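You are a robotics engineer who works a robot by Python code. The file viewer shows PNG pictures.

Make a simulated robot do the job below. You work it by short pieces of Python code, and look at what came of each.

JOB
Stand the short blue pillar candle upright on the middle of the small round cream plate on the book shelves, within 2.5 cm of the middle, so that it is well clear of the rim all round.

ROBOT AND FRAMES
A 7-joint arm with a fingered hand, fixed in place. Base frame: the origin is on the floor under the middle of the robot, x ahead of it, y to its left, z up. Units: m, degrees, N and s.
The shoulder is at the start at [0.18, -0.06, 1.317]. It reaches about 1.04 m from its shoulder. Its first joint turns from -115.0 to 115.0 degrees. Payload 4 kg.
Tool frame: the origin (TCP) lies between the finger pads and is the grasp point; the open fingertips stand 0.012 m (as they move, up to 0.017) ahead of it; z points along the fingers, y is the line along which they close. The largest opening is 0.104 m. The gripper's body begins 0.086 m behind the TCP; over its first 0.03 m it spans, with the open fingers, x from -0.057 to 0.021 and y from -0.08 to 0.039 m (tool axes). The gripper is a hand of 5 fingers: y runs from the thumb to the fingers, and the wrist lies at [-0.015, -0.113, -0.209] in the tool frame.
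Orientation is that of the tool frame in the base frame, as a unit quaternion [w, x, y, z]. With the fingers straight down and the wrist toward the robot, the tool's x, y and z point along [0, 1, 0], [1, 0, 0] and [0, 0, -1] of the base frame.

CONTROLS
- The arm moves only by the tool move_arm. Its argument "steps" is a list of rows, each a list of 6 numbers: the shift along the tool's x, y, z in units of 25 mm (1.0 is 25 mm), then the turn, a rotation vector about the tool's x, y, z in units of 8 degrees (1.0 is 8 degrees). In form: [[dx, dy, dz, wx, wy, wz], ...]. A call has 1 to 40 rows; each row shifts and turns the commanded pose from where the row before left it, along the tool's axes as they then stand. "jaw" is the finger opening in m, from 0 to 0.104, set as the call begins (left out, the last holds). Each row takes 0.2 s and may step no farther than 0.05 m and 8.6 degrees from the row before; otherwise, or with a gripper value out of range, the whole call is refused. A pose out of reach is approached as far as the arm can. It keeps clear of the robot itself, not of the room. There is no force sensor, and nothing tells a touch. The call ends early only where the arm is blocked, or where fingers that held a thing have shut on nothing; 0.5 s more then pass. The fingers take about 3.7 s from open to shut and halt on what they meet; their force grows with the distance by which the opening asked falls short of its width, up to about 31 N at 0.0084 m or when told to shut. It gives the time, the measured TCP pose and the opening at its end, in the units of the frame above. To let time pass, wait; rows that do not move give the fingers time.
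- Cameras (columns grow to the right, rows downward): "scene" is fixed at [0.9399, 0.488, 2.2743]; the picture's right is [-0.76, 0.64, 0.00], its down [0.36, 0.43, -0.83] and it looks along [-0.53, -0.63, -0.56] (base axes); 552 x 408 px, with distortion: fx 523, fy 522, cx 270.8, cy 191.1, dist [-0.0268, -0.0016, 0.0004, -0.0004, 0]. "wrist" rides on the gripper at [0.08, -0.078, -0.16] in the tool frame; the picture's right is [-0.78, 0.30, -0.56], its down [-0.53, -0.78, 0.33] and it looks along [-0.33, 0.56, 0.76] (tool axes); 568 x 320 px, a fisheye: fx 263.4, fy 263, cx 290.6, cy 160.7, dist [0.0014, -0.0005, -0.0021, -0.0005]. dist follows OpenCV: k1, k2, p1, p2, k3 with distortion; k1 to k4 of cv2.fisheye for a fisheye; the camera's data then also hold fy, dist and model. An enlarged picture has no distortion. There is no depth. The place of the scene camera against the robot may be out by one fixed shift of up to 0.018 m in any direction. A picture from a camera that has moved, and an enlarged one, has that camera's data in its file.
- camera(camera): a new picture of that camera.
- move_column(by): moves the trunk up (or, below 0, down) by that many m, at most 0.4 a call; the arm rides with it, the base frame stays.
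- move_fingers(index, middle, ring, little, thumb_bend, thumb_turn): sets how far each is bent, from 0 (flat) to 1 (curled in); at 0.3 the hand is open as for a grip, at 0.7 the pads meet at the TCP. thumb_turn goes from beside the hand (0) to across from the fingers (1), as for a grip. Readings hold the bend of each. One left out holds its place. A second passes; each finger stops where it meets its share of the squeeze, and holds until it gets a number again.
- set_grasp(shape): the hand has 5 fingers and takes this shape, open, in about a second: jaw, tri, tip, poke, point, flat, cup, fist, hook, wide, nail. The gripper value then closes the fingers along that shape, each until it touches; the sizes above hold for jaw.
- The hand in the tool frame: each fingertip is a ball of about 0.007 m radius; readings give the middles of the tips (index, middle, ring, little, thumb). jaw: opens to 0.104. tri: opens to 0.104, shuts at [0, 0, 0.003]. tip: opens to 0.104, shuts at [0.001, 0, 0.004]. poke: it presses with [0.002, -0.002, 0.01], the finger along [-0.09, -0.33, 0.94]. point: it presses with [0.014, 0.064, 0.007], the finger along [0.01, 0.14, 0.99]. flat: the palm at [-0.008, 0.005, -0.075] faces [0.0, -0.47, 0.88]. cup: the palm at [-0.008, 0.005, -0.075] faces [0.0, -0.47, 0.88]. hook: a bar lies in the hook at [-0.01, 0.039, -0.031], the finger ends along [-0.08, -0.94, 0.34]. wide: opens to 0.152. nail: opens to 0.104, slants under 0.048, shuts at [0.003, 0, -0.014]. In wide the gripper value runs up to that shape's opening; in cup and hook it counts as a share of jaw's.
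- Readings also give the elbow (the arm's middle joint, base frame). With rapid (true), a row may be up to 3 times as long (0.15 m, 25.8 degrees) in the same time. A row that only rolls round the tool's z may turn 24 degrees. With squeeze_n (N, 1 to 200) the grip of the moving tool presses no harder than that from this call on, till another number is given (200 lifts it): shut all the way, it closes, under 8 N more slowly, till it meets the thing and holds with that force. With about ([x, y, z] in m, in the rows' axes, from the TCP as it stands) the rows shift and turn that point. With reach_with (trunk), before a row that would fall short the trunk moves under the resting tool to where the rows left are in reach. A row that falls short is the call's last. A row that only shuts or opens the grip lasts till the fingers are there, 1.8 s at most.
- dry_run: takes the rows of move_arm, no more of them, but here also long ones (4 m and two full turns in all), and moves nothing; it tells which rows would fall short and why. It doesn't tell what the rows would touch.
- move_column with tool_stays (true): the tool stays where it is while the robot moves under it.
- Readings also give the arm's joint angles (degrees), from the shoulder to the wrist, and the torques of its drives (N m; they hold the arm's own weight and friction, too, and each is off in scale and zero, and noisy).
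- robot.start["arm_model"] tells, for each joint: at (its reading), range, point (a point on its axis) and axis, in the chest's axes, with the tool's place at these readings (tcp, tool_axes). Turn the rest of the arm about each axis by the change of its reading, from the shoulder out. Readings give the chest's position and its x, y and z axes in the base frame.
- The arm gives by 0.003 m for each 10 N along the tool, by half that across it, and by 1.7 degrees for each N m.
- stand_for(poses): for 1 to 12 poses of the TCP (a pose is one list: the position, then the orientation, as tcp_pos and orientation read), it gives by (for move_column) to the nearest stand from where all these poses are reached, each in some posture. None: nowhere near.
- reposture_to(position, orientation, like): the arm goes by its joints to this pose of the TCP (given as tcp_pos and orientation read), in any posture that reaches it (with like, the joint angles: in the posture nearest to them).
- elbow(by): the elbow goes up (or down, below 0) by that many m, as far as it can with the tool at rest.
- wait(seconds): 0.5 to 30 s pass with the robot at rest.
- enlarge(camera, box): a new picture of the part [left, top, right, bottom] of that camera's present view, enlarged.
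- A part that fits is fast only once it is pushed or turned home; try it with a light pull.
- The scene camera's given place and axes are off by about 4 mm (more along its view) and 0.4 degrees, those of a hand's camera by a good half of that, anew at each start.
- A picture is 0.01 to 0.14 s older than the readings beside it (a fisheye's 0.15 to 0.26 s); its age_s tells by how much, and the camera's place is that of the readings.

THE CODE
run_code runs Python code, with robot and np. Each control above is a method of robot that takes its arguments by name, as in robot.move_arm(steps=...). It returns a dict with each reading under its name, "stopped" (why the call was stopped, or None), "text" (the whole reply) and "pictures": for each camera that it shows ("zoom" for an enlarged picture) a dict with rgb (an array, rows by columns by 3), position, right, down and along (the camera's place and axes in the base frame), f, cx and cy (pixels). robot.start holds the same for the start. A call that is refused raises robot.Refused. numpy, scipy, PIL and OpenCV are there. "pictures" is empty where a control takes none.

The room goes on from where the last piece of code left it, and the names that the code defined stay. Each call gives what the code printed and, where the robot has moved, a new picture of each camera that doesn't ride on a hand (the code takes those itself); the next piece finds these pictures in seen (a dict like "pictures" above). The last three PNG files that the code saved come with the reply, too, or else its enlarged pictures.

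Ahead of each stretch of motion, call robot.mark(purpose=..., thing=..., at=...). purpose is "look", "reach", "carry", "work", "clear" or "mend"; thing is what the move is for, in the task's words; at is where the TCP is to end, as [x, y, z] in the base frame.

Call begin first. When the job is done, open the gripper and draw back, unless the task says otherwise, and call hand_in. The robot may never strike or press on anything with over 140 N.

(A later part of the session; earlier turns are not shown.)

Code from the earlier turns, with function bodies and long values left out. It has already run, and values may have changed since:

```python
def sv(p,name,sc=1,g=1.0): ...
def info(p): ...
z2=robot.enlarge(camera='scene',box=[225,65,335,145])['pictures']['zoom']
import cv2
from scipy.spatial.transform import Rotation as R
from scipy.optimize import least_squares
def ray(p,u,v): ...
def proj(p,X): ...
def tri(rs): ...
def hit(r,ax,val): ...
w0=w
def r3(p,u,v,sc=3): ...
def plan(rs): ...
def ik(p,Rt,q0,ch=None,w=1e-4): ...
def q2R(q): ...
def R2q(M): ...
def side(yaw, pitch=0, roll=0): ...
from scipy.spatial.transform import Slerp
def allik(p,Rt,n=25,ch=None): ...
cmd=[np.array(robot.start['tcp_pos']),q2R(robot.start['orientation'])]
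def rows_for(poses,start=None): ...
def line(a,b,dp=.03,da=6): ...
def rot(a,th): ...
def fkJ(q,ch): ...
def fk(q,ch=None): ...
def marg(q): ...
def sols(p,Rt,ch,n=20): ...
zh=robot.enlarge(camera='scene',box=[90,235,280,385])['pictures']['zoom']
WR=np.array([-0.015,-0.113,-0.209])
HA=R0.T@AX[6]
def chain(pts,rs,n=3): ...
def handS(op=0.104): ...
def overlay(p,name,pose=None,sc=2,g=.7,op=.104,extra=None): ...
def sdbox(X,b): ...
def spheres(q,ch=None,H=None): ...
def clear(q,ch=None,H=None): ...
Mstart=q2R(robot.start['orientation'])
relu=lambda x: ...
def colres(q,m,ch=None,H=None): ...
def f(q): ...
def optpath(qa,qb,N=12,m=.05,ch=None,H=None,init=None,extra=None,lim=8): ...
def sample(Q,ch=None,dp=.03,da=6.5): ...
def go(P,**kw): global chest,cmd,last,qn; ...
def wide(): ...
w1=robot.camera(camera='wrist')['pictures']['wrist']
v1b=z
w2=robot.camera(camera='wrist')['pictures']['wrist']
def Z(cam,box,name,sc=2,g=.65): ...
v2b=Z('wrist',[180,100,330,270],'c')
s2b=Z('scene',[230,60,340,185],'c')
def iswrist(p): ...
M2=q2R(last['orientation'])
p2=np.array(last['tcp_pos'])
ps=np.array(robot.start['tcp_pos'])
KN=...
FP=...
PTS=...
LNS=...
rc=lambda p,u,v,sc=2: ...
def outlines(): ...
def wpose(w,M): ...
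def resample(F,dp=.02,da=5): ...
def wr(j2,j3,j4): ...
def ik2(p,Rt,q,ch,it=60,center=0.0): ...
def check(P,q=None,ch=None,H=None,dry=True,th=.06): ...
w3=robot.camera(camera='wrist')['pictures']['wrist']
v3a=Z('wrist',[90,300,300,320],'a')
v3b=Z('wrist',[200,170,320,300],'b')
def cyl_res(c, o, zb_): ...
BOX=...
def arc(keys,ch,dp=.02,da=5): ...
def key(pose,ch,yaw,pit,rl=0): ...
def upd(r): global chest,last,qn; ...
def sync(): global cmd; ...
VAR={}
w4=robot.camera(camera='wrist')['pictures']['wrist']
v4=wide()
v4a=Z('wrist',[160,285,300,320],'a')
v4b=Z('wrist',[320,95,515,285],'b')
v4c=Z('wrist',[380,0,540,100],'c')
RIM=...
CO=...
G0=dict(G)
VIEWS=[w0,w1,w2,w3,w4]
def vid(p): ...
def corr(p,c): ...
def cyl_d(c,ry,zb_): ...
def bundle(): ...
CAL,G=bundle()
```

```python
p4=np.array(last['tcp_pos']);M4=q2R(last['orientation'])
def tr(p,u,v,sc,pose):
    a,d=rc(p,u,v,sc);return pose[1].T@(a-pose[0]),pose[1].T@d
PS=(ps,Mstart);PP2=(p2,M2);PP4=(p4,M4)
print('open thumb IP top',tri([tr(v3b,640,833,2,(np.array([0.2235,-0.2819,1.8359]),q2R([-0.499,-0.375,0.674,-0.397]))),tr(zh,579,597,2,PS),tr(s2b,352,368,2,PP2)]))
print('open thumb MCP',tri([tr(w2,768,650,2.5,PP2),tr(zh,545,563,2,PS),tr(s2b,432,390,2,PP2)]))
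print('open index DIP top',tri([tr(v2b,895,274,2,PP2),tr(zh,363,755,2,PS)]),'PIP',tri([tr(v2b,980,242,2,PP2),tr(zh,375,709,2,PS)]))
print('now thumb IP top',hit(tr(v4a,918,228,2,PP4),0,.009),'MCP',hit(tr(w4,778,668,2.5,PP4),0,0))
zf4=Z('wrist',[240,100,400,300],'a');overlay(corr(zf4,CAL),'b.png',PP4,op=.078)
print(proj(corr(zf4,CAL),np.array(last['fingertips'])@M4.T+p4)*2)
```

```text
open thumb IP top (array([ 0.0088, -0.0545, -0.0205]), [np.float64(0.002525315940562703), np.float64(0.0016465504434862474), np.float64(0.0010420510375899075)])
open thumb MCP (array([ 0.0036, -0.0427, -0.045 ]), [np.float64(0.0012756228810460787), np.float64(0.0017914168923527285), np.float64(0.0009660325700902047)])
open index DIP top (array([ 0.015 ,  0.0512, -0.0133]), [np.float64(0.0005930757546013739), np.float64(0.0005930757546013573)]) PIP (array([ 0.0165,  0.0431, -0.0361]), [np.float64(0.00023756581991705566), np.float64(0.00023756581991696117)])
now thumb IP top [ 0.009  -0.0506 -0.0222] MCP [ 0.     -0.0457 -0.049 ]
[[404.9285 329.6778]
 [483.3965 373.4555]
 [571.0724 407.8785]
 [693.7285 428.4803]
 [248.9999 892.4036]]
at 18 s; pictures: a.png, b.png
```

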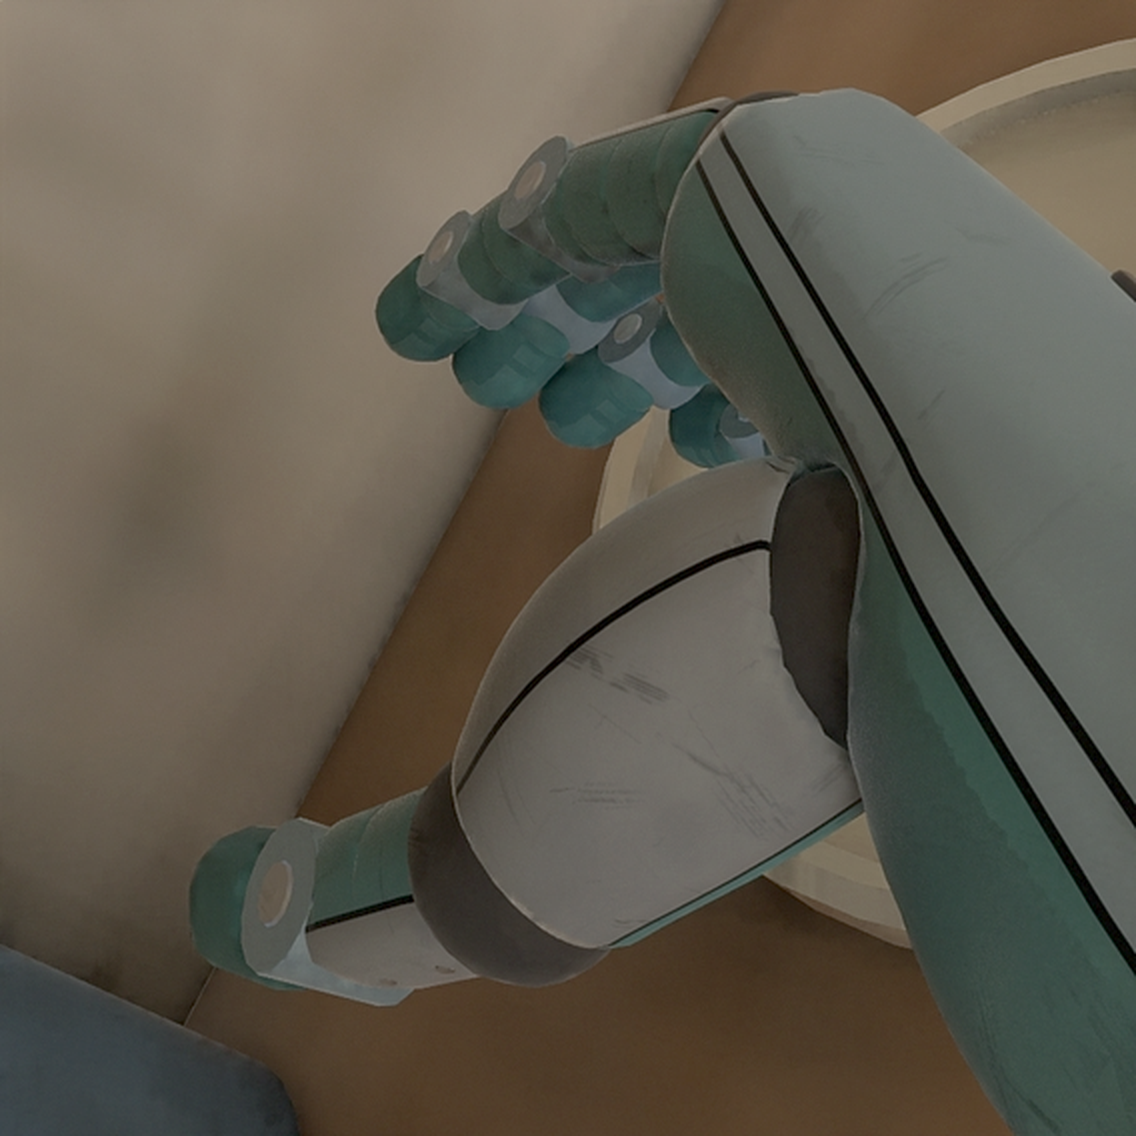

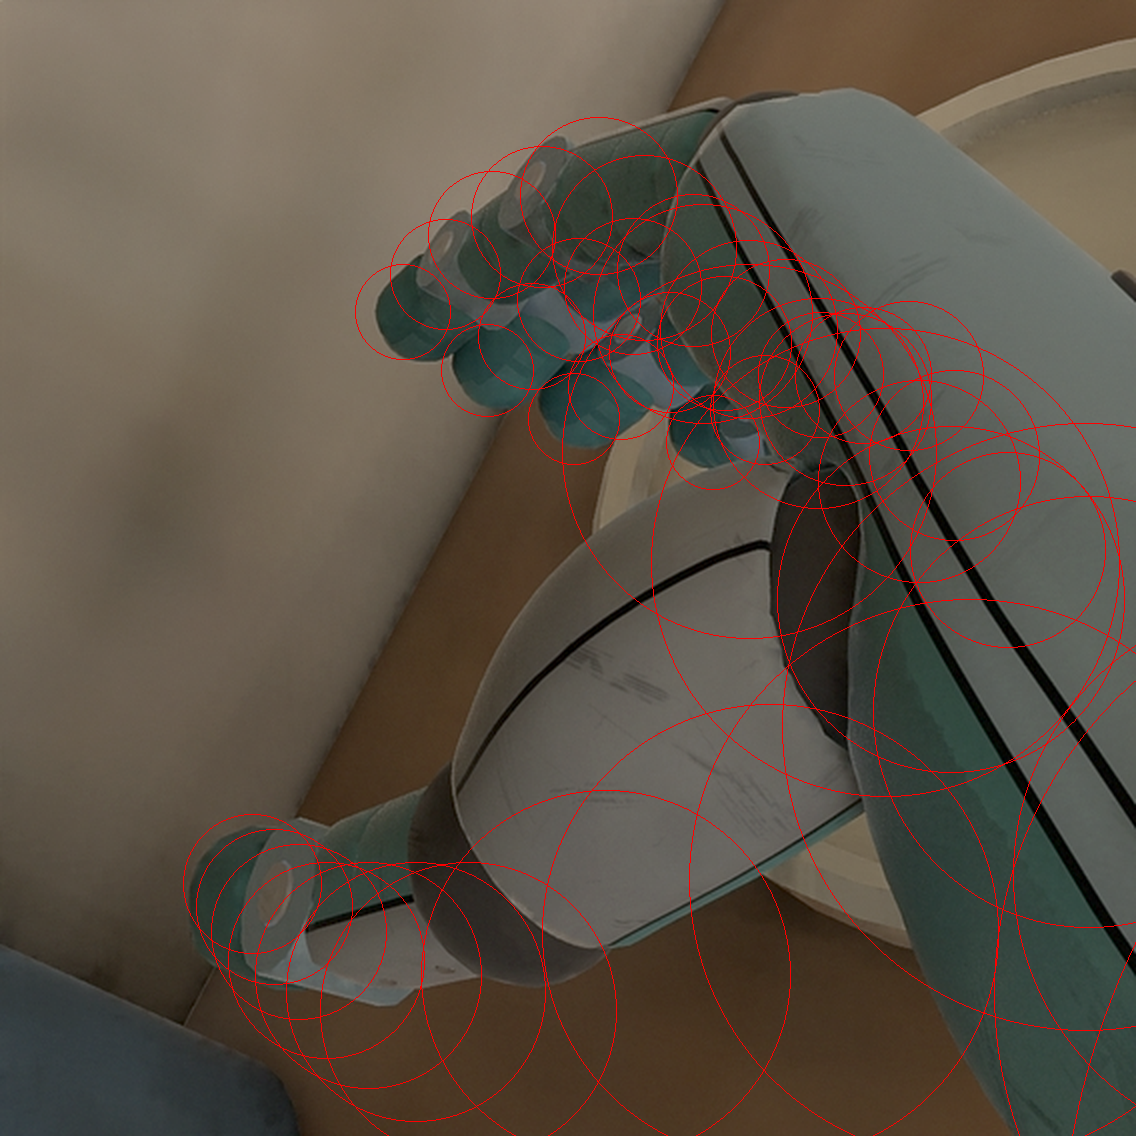

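```python
print('rim from level view',hit(rc(v1b,441,418),0,.055),hit(rc(v1b,398,440),0,.055))
def handS(op=0.104):
    g=op/2+.007;S=[np.r_[WR,.054]]
    S+=chain([WR+HA*.04,WR+HA*.09],[.038,.033],2)
    for x in(-.038,.002): S+=chain([[x*.7-.005,-.05,-.125],[x,.012,-.072]],[.022,.02],3)
    for x,dz in((.007,0),(-.011,0),(-.028,-.004),(-.044,-.018)):
        S+=chain([[x,.015,-.066],[x,.025+g*.4,-.036+dz/2],[x,g+.003,-.013+dz],[x,g,.005+dz]],[.012,.010,.009,.007],2)
    S+=chain([[-.003,-.04,-.09],[0,-.047,-.049],[0,-.028-g*.48,-.022],[0,-g-.001,.003]],[.018,.012,.0095,.008],3)
    S+=[np.r_[.084,-.086,-.17,.025],np.r_[.045,-.09,-.175,.015]]
    return np.array(S)
BOX['wall']=([0.3273,-2,0],[3,-0.31,3]);BOX['back']=([-1,-2,0],[1,-0.6663,3]);BOX['shelves']=([-1,-2,0],[0.4,-0.35,1.6505]);BOX.pop('cand')
C=(rot([0,0,1],G['yaw'])@[G['cx'],G['cy'],0])[:2]
MG=side(-50,12);hz=side(-50)[:,2];pG=np.r_[C,1.718]-hz*.004
def cdist(p,M,H):
    X=H[:,:3]@M.T+p;return (np.hypot(relu(np.linalg.norm(X[:,:2]-C,axis=1)-G['cr']),relu(X[:,2]-1.74))-H[:,3]).min()
def bez(a,b,c1,c2,ease=1.0,dp=.015,da=4):
    S=Slerp([0,1],R.from_matrix([a[1],b[1]]))
    return resample(lambda t:((1-t)**3*a[0]+3*(1-t)**2*t*np.array(c1)+3*(1-t)*t*t*np.array(c2)+t**3*b[0],S(1-(1-t)**ease).as_matrix()),dp,da)
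pPre=pG-hz*.04+[0,0,.002]
P5=bez(cmd,(pPre,MG),cmd[0]+[.025,-.018,-.004],pPre-hz*.025+[0,0,.006],1.3)
P6=line(P5[-1],(pG,MG),.01);H=handS(.069)
check(P5+P6,H=H,th=.04);print([round(cdist(p,M,H),4) for p,M in P5+P6],pG)
```

```text
rim from level view [ 0.055  -0.4202  1.6693] [ 0.055  -0.4165  1.6558]
[ 0.181 -0.54   1.751] cam [ 0.2  -0.38  1.86] [ -44.   31. -147.  119.   14.    6.   86.] 0.0013 {'plate': 0.031}
[ 0.192 -0.548  1.748] cam [ 0.21 -0.39  1.86] [ -44.   30. -147.  119.   43.    6.   56.] 0.0014 {'plate': 0.028}
[ 0.203 -0.555  1.743] cam [ 0.21 -0.39  1.85] [ -45.   29. -147.  119.   67.    7.   30.] 0.0002 {'plate': 0.024}
[ 0.213 -0.562  1.739] cam [ 0.21 -0.4   1.85] [ -36.   31. -142.  119.   87.   15.   12.] 0.0 {'plate': 0.019}
[ 0.224 -0.569  1.734] cam [ 0.21 -0.41  1.84] [ -24.   35. -137.  119.   96.   26.    8.] 0.0 {'shelves': 0.036, 'plate': 0.014}
[ 0.234 -0.577  1.729] cam [ 0.22 -0.42  1.84] [ -17.   37. -134.  119.  100.   32.    6.] 0.0 {'shelves': 0.031, 'plate': 0.011}
[ 0.244 -0.585  1.724] cam [ 0.22 -0.43  1.84] [ -14.   38. -132.  118.  102.   36.    4.] 0.0 {'wall': 0.031, 'shelves': 0.026, 'plate': 0.009}
[ 0.253 -0.594  1.72 ] cam [ 0.22 -0.44  1.83] [ -11.   38. -129.  117.  104.   39.    3.] 0.0 {'wall': 0.021, 'shelves': 0.022, 'plate': 0.009, 'back': 0.033}
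[ 0.258 -0.601  1.72 ] cam [ 0.23 -0.44  1.83] [  -9.   38. -128.  117.  105.   39.    4.] 0.0 {'wall': 0.013, 'shelves': 0.022, 'plate': 0.012, 'back': 0.027}
[ 0.264 -0.607  1.719] cam [ 0.23 -0.45  1.83] [  -8.   39. -126.  116.  105.   39.    4.] 0.0 {'wall': 0.005, 'shelves': 0.021, 'plate': 0.016, 'back': 0.021}
[ 0.269 -0.613  1.719] cam [ 0.24 -0.46  1.83] [  -8.   39. -125.  115.  106.   38.    4.] 0.0 {'wall': -0.001, 'shelves': 0.021, 'plate': 0.021, 'back': 0.015}
[ 0.274 -0.619  1.718] cam [ 0.24 -0.46  1.83] [  -7.   38. -124.  114.  106.   37.    5.] 0.0 {'wall': -0.007, 'shelves': 0.021, 'plate': 0.025, 'back': 0.009}
[ 0.279 -0.625  1.718] cam [ 0.25 -0.47  1.83] [  -7.   38. -122.  114.  106.   36.    5.] 0.0 {'wall': -0.013, 'shelves': 0.02, 'plate': 0.03, 'back': 0.003}
every row is in reach
fingertips at the last pose, as now bent (base frame): [[0.248, -0.658, 1.723], [0.245, -0.656, 1.706], [0.239, -0.651, 1.691], [0.228, -0.638, 1.679], [0.317, -0.597, 1.717]]
[np.float64(0.0805), np.float64(0.0712), np.float64(0.0622), np.float64(0.0538), np.float64(0.0458), np.float64(0.0382), np.float64(0.0309), np.float64(0.0212), np.float64(0.0161), np.float64(0.0119), np.float64(0.0088), np.float64(0.007), np.float64(0.0066)] [ 0.279  -0.6251  1.718 ]
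at 18 s; pictures: scene
```

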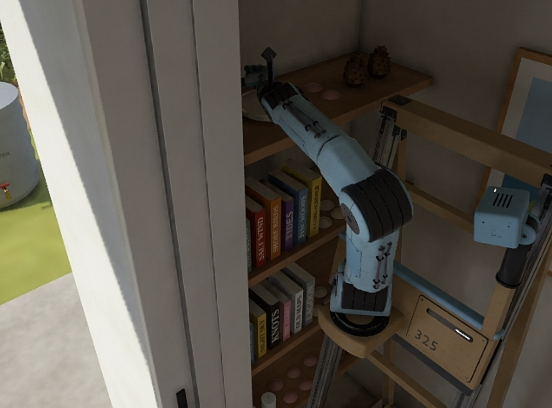

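```python
robot.mark(purpose='reach',thing='short blue pillar candle',at=pG.tolist())
go(P5,jaw=.069);print(clear(qn,H=H))
w5=robot.camera(camera='wrist')['pictures']['wrist'];sv(w5,'a.png',2.5,.6)
v5a=Z('wrist',[205,130,395,310],'b',g=.55)
s5=Z('scene',[200,40,360,200],'c')
```

```text
clock: 20.0
tcp_pos: [0.2521, -0.5952, 1.7204]
orientation: [0.266, 0.705, -0.327, 0.57]
gripper_width: 0.0717
shape: jaw
bend: [0.43, 0.43, 0.43, 0.44, 0.42, 0.99]
fingertips: [[0.0062, 0.042, 0.0047], [-0.0106, 0.0414, 0.0044], [-0.0266, 0.042, 0.0002], [-0.0422, 0.0436, -0.0128], [-0.0003, -0.0418, 0.0022]]
joint angles: [-32.6, 25.1, -136.0, 117.4, 102.8, 20.9, -6.1]
joint torques: [-1.39, -2.72, -1.89, -11.61, 0.4, -0.02, 0.05]
elbow: [0.3134, -0.0013, 1.7664]
joints allow a turn about the tool's z of: [0.0, 0.0]
trunk travel left (down, up): [-0.906, 0.004]
chest position: [0.1716, -0.0008, 1.3698]
chest axes: [[1.0, 0.0, -0.0004], [0.0, 1.0, 0.0005], [0.0004, -0.0005, 1.0]]
err [-0.0012 -0.0008  0.0004] [-0.0631  0.1177  0.1276]
{'wall': 0.034, 'shelves': 0.024, 'plate': 0.009, 'upper': 0.155, 'back': 0.034, 'frame': 0.123, 'head': 0.108}
at 20 s; pictures: scene, a.png, b.png, c.png
```

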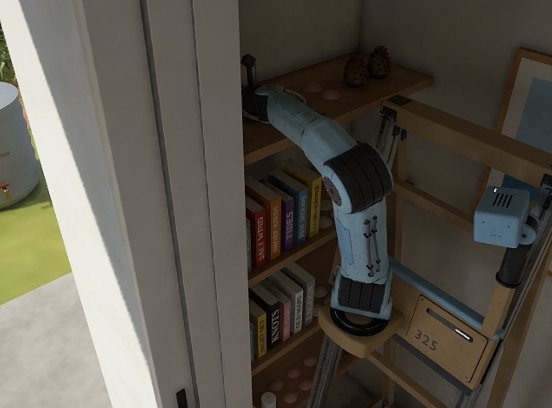

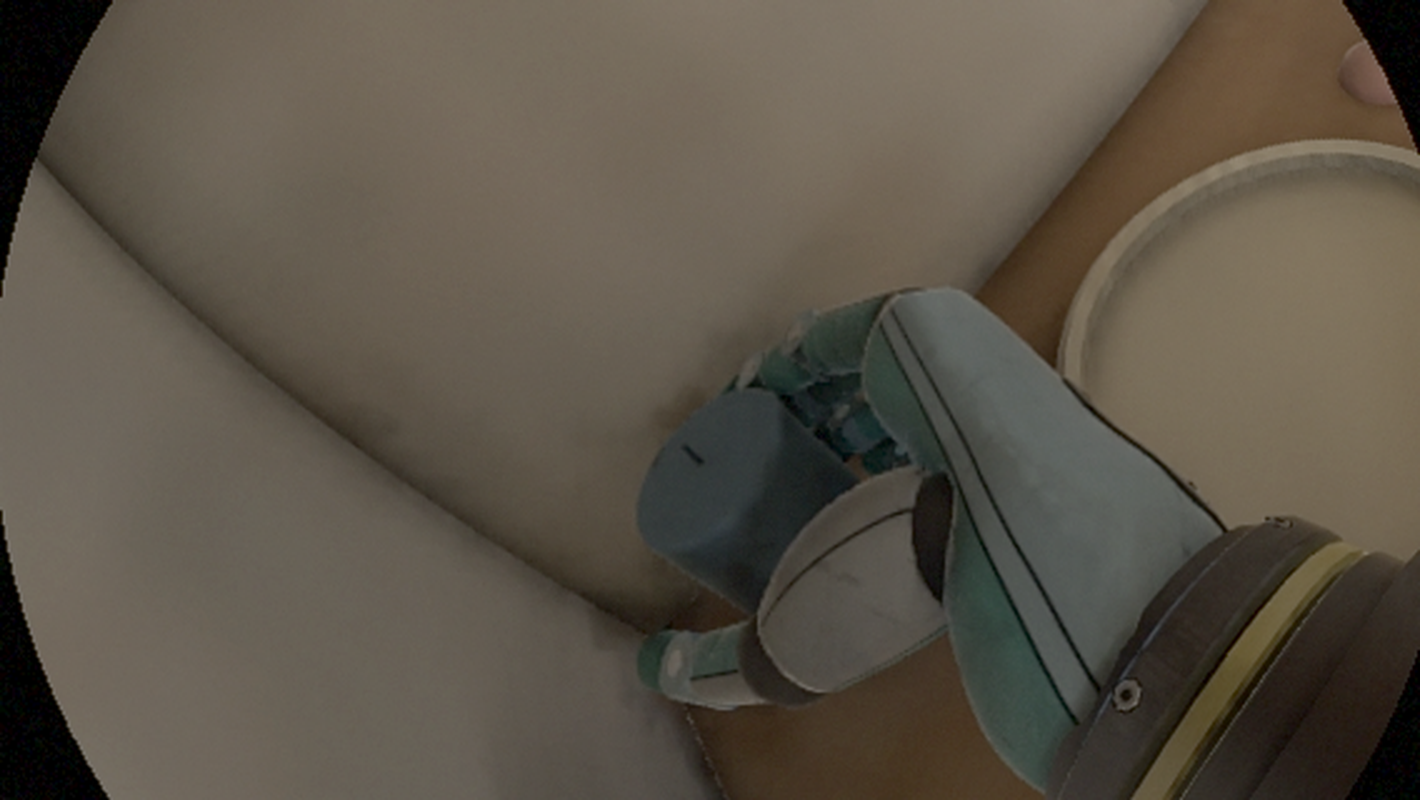

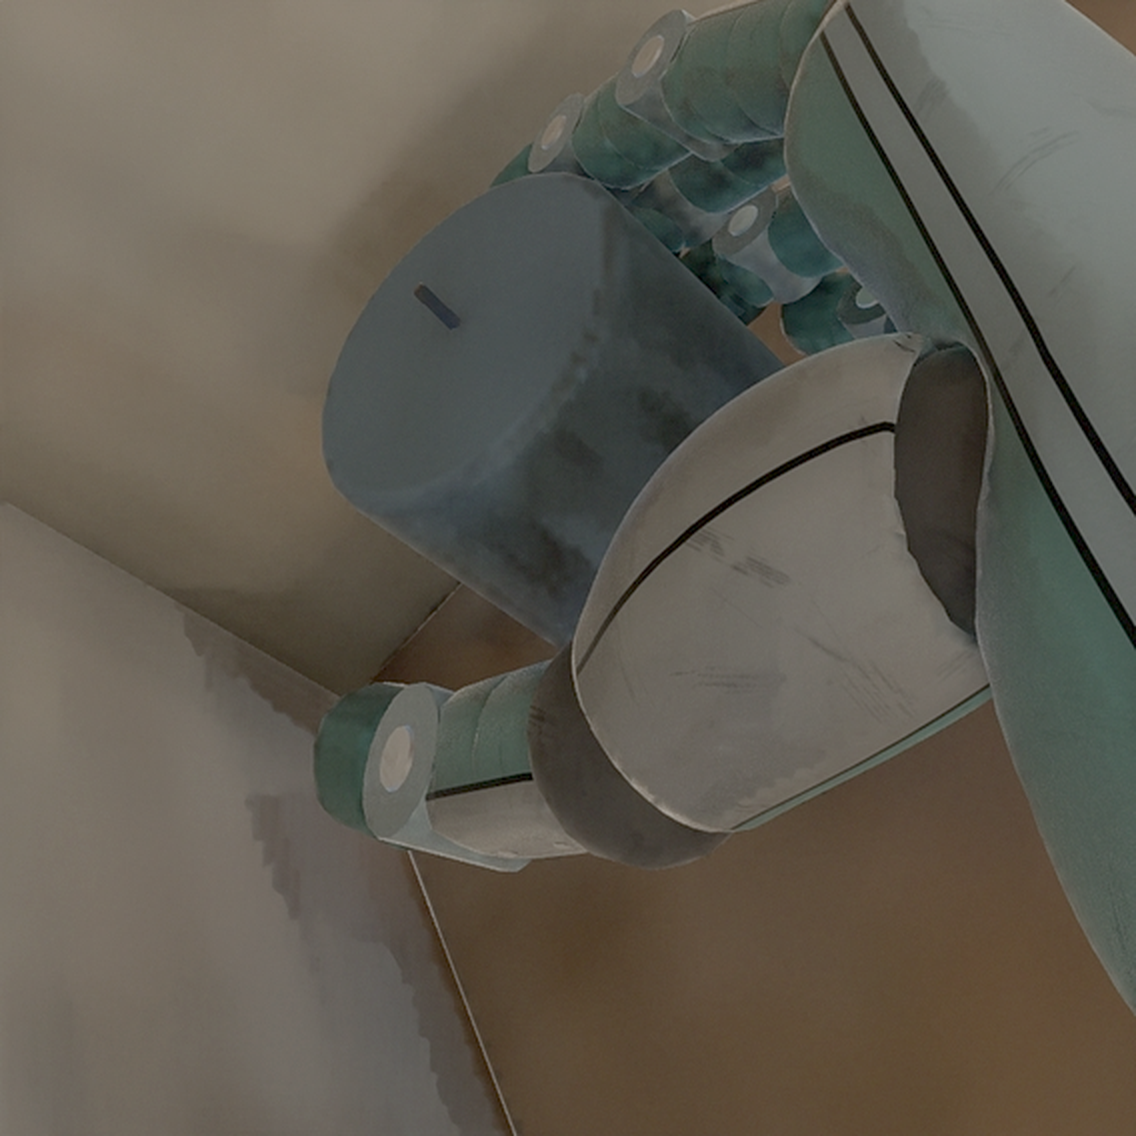

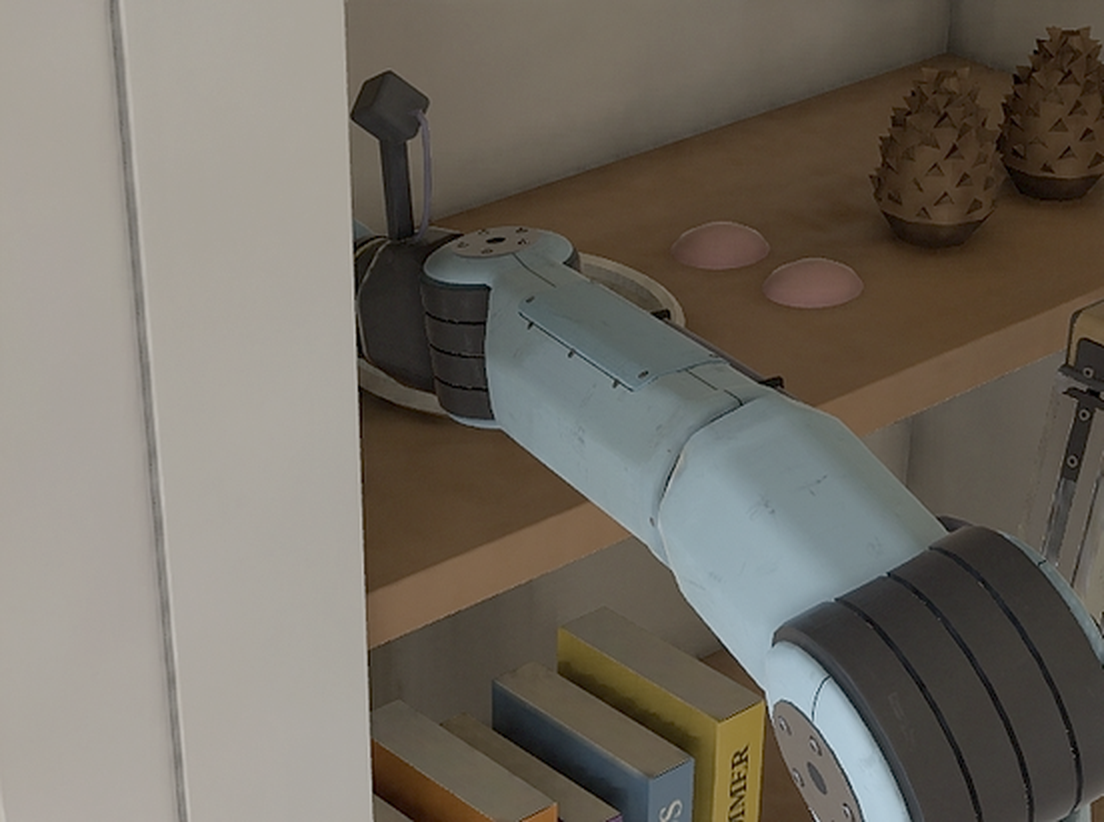

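```python
print(info(v5a))
print('pred wick',proj(corr(v5a,CAL),np.r_[C,G['zt']+G['chh']])*2)
print(tri([rc(v5a,453,322),rc(v4a,367,459)]),tri([rc(v5a,453,322),rc(v3a,618,680)]),tri([rc(v4a,367,459),rc(v3a,618,680)]),tri([r3(v4a,367,459,2),r3(v3a,618,680,2)]))
print('at top height',hit(rc(v5a,453,322),2,1.7395))
CO5=[(v5a,u,v,2) for u,v in((555,172),(490,192),(400,265),(345,345),(323,430),(338,490),(450,574),(550,640),(600,184),(700,284),(775,360))]
r=least_squares(lambda c:[cyl_d([c[0],c[1],G['cr'],c[2]],rc(*o),G['zt']) for o in CO5],[.26,-.6,.09],x_scale=.01);print(r.x,r.fun)
print('walls',hit(rc(v5a,461,582),2,G['zt']),hit(rc(v5a,411,853),2,G['zt']),hit(rc(v5a,516,1134),2,G['zt']))
v5b=Z('wrist',[205,130,395,310],'b',g=.55);print(info(v5b))
```

```text
{'position': [0.2239, -0.4398, 1.8317], 'right': [-0.6809, 0.3499, -0.6435], 'down': [0.7324, 0.3342, -0.5932], 'along': [0.0074, -0.8751, -0.4838], 'f': 664.0, 'cx': 252.7, 'cy': 99.2, 'age_s': 0.183}
pred wick [[222.2248 426.3834]]
(array([ 0.2222, -0.4323,  1.8373]), [np.float64(0.001359962523082779), np.float64(0.0013599625230828801)]) (array([ 0.2626, -0.7259,  1.6785]), [np.float64(0.01479269556957655), np.float64(0.014792695569576235)]) (array([ 0.2815, -0.6275,  1.7402]), [np.float64(0.00018768970871637058), np.float64(0.00018768970871662865)]) (array([ 0.2795, -0.6148,  1.7463]), [np.float64(0.0026657931669381656), np.float64(0.002665793166937977)])
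at top height [ 0.2418 -0.5978  1.7395]
[ 0.242  -0.5988  0.0871] [ 0.0003 -0.     -0.0002  0.0001 -0.0001 -0.      0.0002 -0.0001  0.0003
 -0.0001 -0.0004]
walls [ 0.2932 -0.669   1.6503] [ 0.3278 -0.6249  1.6503] [ 0.3278 -0.5691  1.6503]
{'position': [0.2239, -0.4398, 1.8317], 'right': [-0.6809, 0.3499, -0.6435], 'down': [0.7324, 0.3342, -0.5932], 'along': [0.0074, -0.8751, -0.4838], 'f': 664.0, 'cx': 252.7, 'cy': 99.2, 'age_s': 0.183}
at 20 s; pictures: b.png
```

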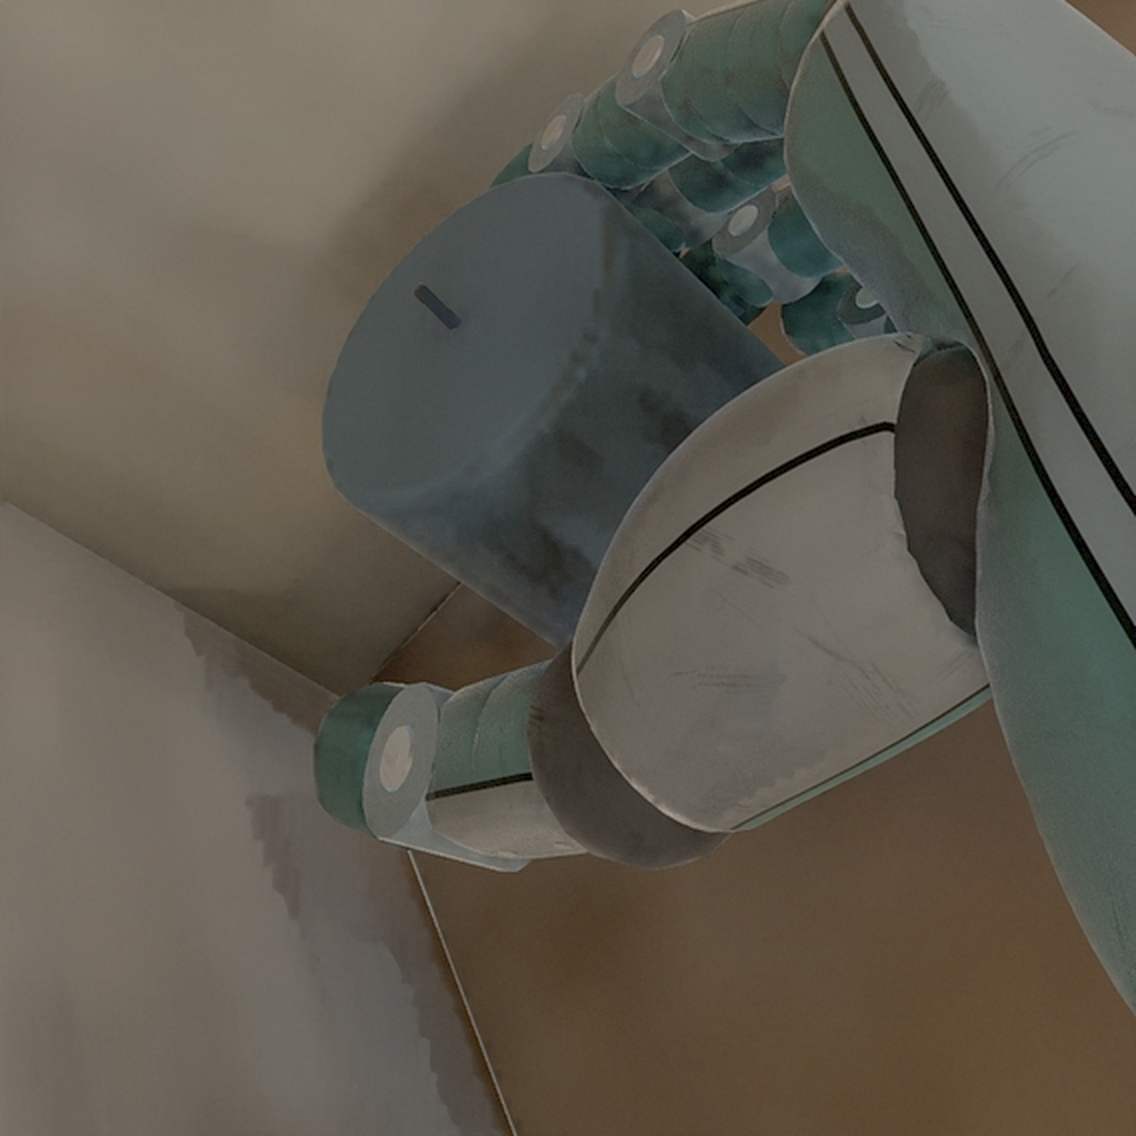

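```python
def fitcyl(obs,wick,x0,r0=None):
    r0=G['cr'] if r0 is None else r0
    def f(x):
        Mx=R.from_rotvec([x[3],x[4],0]).as_matrix();o=[]
        for ob in obs:
            a,d=rc(*ob);o.append(cyl_d([0,0,r0,G['chh']],(Mx.T@(a-x[:3]),Mx.T@d),-G['chh']))
        a,d=rc(*wick);return np.r_[o,np.cross(x[:3]-a,d)]
    r=least_squares(f,np.r_[x0,0,0],x_scale=[.01,.01,.01,.2,.2]);sd=np.sqrt(np.diag(np.linalg.inv(r.jac.T@r.jac)))*.0002
    ax=R.from_rotvec([r.x[3],r.x[4],0]).as_matrix()[:,2]
    print('top',r.x[:3],'axis',ax,'tilt',np.degrees(np.arccos(ax[2])).round(1),'base',r.x[:3]-ax*G['chh'],'sd',sd,'rms',r.fun.std());return r.x[:3],ax
top,ax=fitcyl(CO5,(v5a,453,322,2),[.242,-.598,1.74])
fitcyl([o for o in CO if o[0] is v4a],(v4a,367,459,2),[.28,-.628,1.74])
p5=np.array(last['tcp_pos']);M5=q2R(last['orientation']);print(M5.T@(top-ax*.02-p5))
v5c=Z('wrist',[415,45,568,215],'a')
th=np.linspace(0,2*np.pi,80);ring=lambda r,z,c=None:np.c_[G['px']+r*np.cos(th),G['py']+r*np.sin(th),th*0+z]
overlay(corr(w5,CAL),'b.png',sc=2.5,extra=[ring(G['pr'],G['pz'])])
v5=wide();sv(v5,'c.png',2,.6)
```

```text
top [ 0.242  -0.6005  1.7376] axis [-0.0019 -0.0458  0.9989] tilt 2.6 base [ 0.2422 -0.5965  1.6488] sd [0.0001 0.0005 0.0003 0.01   0.0043] rms 0.00020461964221541143
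top [ 0.2819 -0.629   1.739 ] axis [ 0.003  -0.01    0.9999] tilt 0.6 base [ 0.2816 -0.6281  1.6501] sd [0.0002 0.0007 0.0002 0.008  0.0032] rms 0.00017832176033580425
[-0.0034  0.0105 -0.0025]
at 20 s; pictures: a.png, b.png, c.png
```

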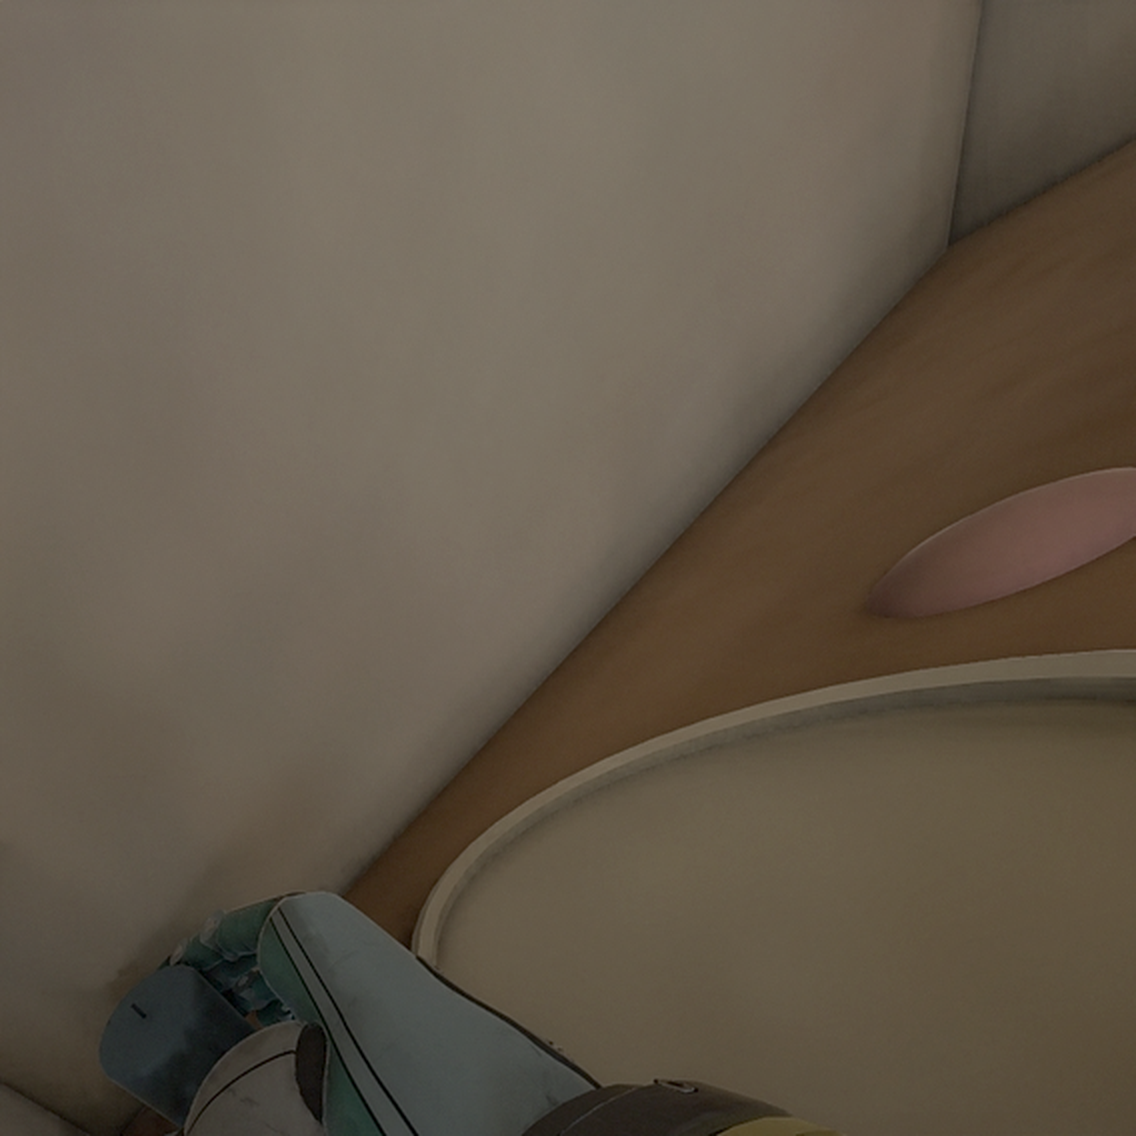

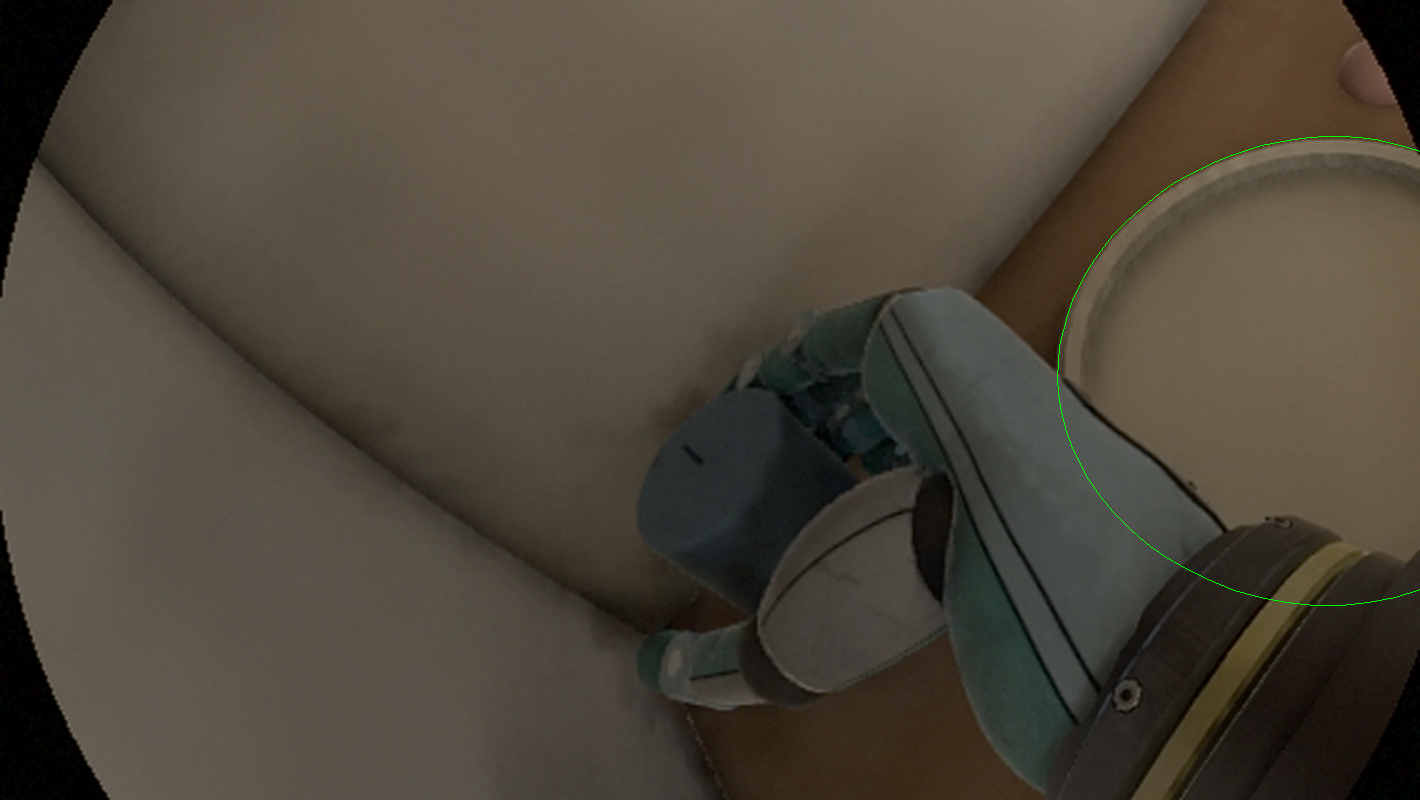

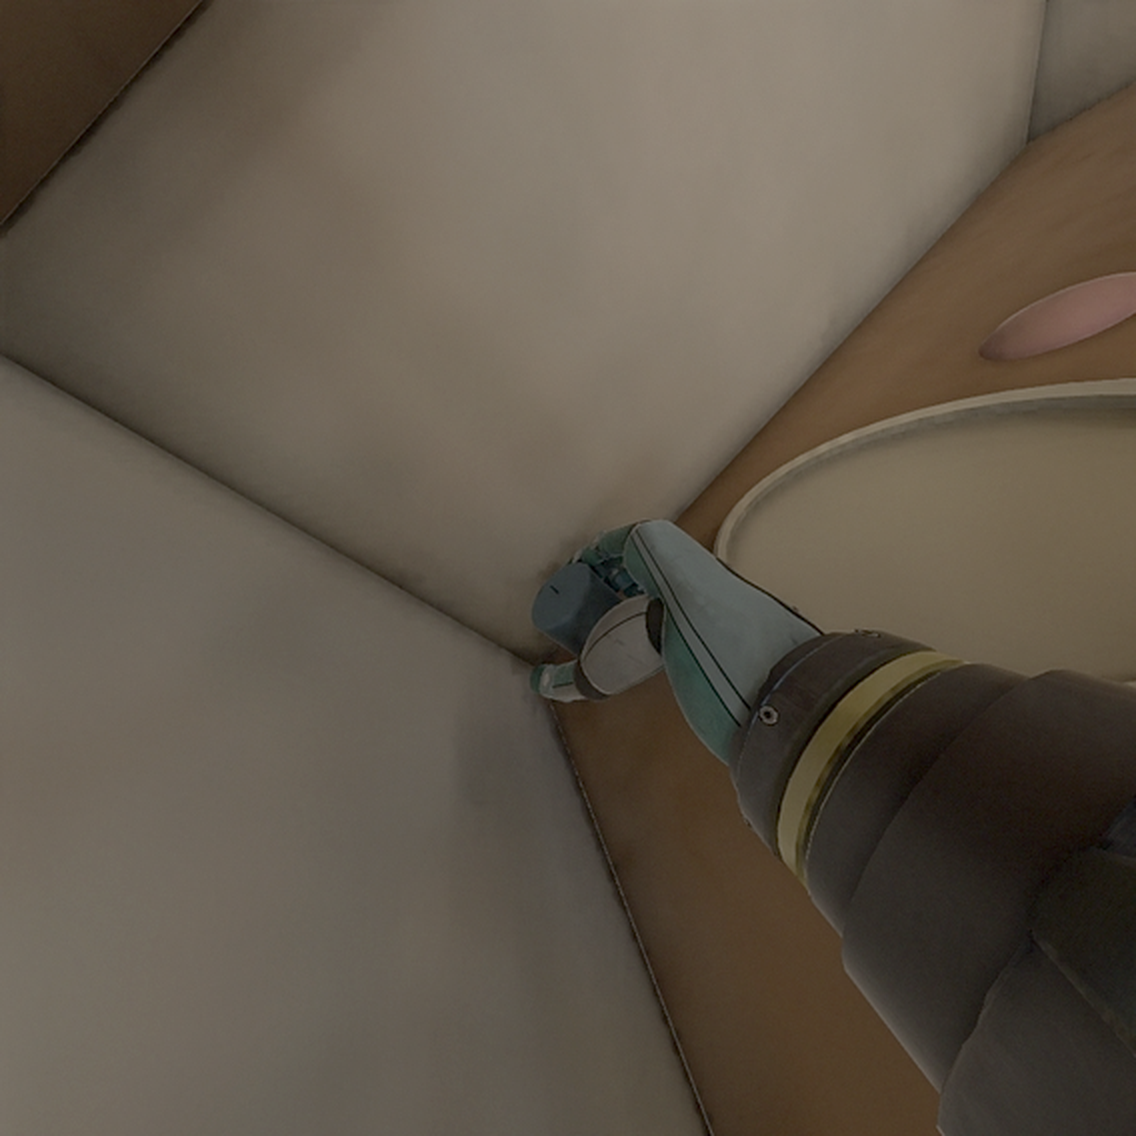

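```python
pG=cmd[0]+MG[:,1]*.009-hz*.003
robot.mark(purpose='reach',thing='short blue pillar candle',at=pG.tolist())
P=line(cmd,(pG,MG),.005)+[(pG,MG)]*3
print(robot.dry_run(steps=rows_for(P))['text'])
go(P,jaw=.049)
w6=robot.camera(camera='wrist')['pictures']['wrist'];sv(w6,'a.png',2.5,.6)
v6a=Z('wrist',[205,130,395,310],'b',g=.55)
```

```text
every row is in reach
fingertips at the last pose, as now bent (base frame): [[0.216, -0.629, 1.725], [0.213, -0.626, 1.708], [0.209, -0.621, 1.693], [0.197, -0.61, 1.681], [0.278, -0.573, 1.719]]
clock: 22.4
tcp_pos: [0.2446, -0.5967, 1.7192]
orientation: [0.266, 0.705, -0.327, 0.57]
gripper_width: 0.0489
shape: jaw
bend: [0.52, 0.51, 0.51, 0.55, 0.5, 1.0]
fingertips: [[0.0065, 0.0303, 0.0041], [-0.0109, 0.0317, 0.0042], [-0.0279, 0.0317, -0.0001], [-0.0424, 0.0289, -0.0115], [0.0003, -0.0353, 0.003]]
joint angles: [-31.9, 24.4, -136.1, 117.2, 103.2, 21.7, -7.2]
joint torques: [-1.78, -1.28, -1.98, -10.87, 0.33, 0.06, 0.05]
elbow: [0.3134, -0.0021, 1.7665]
joints allow a turn about the tool's z of: [0.0, 0.0]
trunk travel left (down, up): [-0.906, 0.004]
chest position: [0.1716, -0.0009, 1.3698]
chest axes: [[1.0, 0.0, -0.0004], [0.0, 1.0, 0.0005], [0.0004, -0.0005, 1.0]]
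err [ 0.0001  0.0012 -0.0008] [-0.0631  0.1177  0.1276]
at 22 s; pictures: scene, a.png, b.png
```

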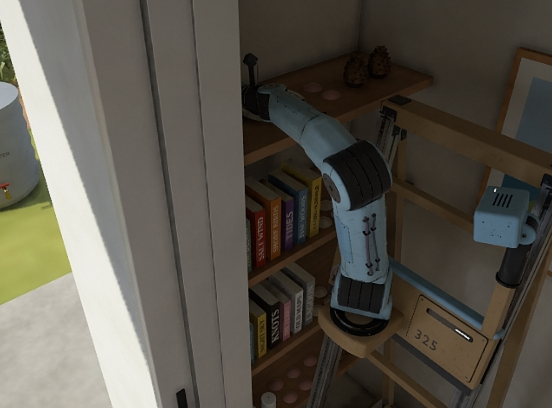

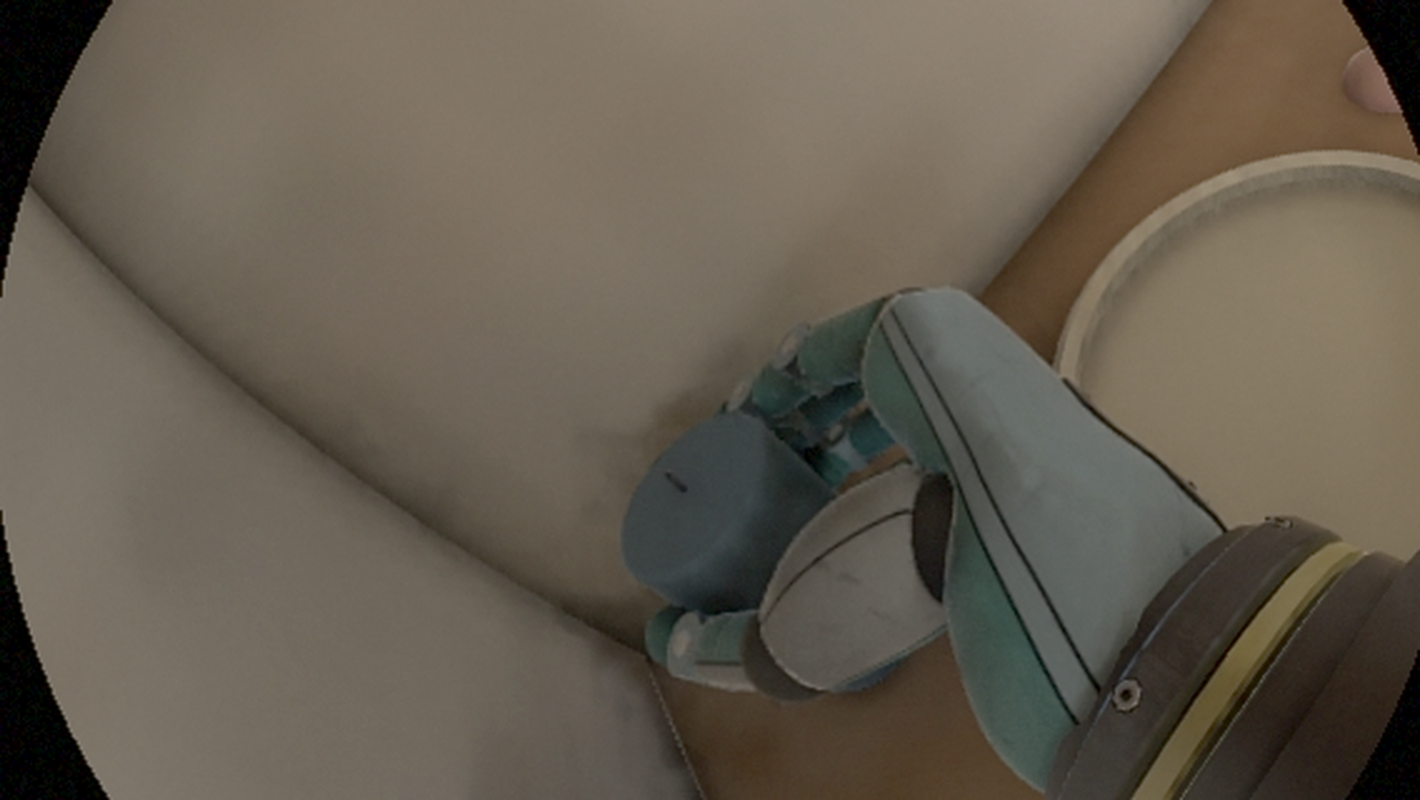

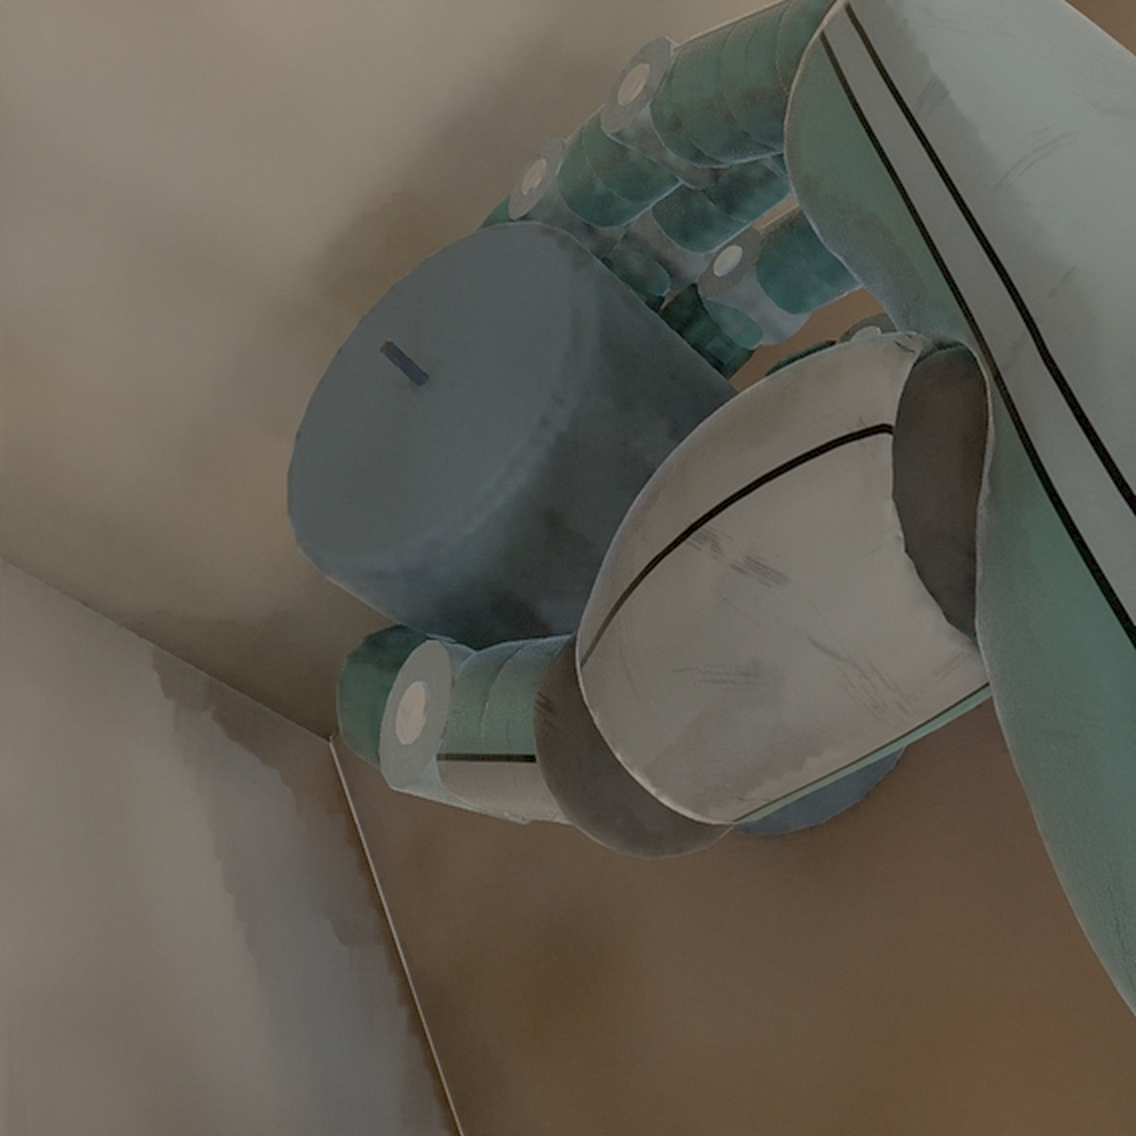

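```python
CO6=[(v6a,u,v,2) for u,v in((520,221),(450,243),(365,310),(308,400),(288,490),(300,548),(335,585),(400,624),(570,235),(650,308),(735,392),(775,836),(830,819),(875,788),(903,752))]
top,ax=fitcyl(CO6,(v6a,421,379,2),[.242,-.598,1.74])
p6=np.array(last['tcp_pos']);M6=q2R(last['orientation']);print('in tool',M6.T@(top-ax*.02-p6),M6.T@ax)
ft=np.array(last['fingertips'])@M6.T+p6;print('tip distances from axis',np.linalg.norm(np.cross(ft-top,ax),axis=1))
print('corner',hit(rc(v6a,331,739),2,G['zt']))
# plate: rim top outer edge at 1.669, and foot of the inner wall
def circ(obs,z):
    X=np.array([hit(rc(*o),2,z)[:2] for o in obs]);r=least_squares(lambda c:np.linalg.norm(X-c[:2],axis=1)-c[2],[.08,-.51,.09]);return r.x,r.fun.std()
INN=[(v4b,u,v,2) for u,v in((530,193),(400,208),(640,207),(750,272),(812,365),(826,440),(810,525),(783,585))]+[(v3b,u,v,2) for u,v in((690,167),(600,200),(500,290),(420,425),(372,600),(372,730),(410,825),(490,867),(790,210),(828,320),(830,450),(790,600))]+[(v5c,u,v,2) for u,v in((1130,676),(900,694),(700,741),(560,802),(470,872),(435,940))]+[(v2b,u,v,2) for u,v in((650,274),(560,303),(450,395),(375,520),(358,600),(400,655),(500,632),(600,555),(690,435),(722,330))]+[(z2,u,v,1.5) for u,v in((350,190),(200,215),(500,215),(583,290),(500,365),(330,387),(170,360))]
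for z in(1.662,1.665,1.668,1.671,1.674): print(z,circ(INN,z))
```

```text
top [ 0.2408 -0.5953  1.7395] axis [ 0.0003 -0.0177  0.9998] tilt 1.0 base [ 0.2408 -0.5937  1.6506] sd [0.0001 0.0005 0.0002 0.0056 0.0042] rms 0.00024495041525165225
in tool [-0.0005  0.0018 -0.0038] [ 0.9807  0.0134 -0.1949]
tip distances from axis [0.0298 0.0306 0.0303 0.0318 0.0377]
corner [ 0.3273 -0.6669  1.6503]
1.662 (array([ 0.0788, -0.5119,  0.0867]), np.float64(0.0021034002946566815))
1.665 (array([ 0.0821, -0.5085,  0.0859]), np.float64(0.0014559758558124055))
1.668 (array([ 0.0854, -0.5051,  0.0851]), np.float64(0.001411413018109864))
1.671 (array([ 0.0887, -0.5018,  0.0843]), np.float64(0.0020074789598533444))
1.674 (array([ 0.092 , -0.4984,  0.0835]), np.float64(0.002866904979033391))
at 22 s; pictures: none, as the robot has not moved
```

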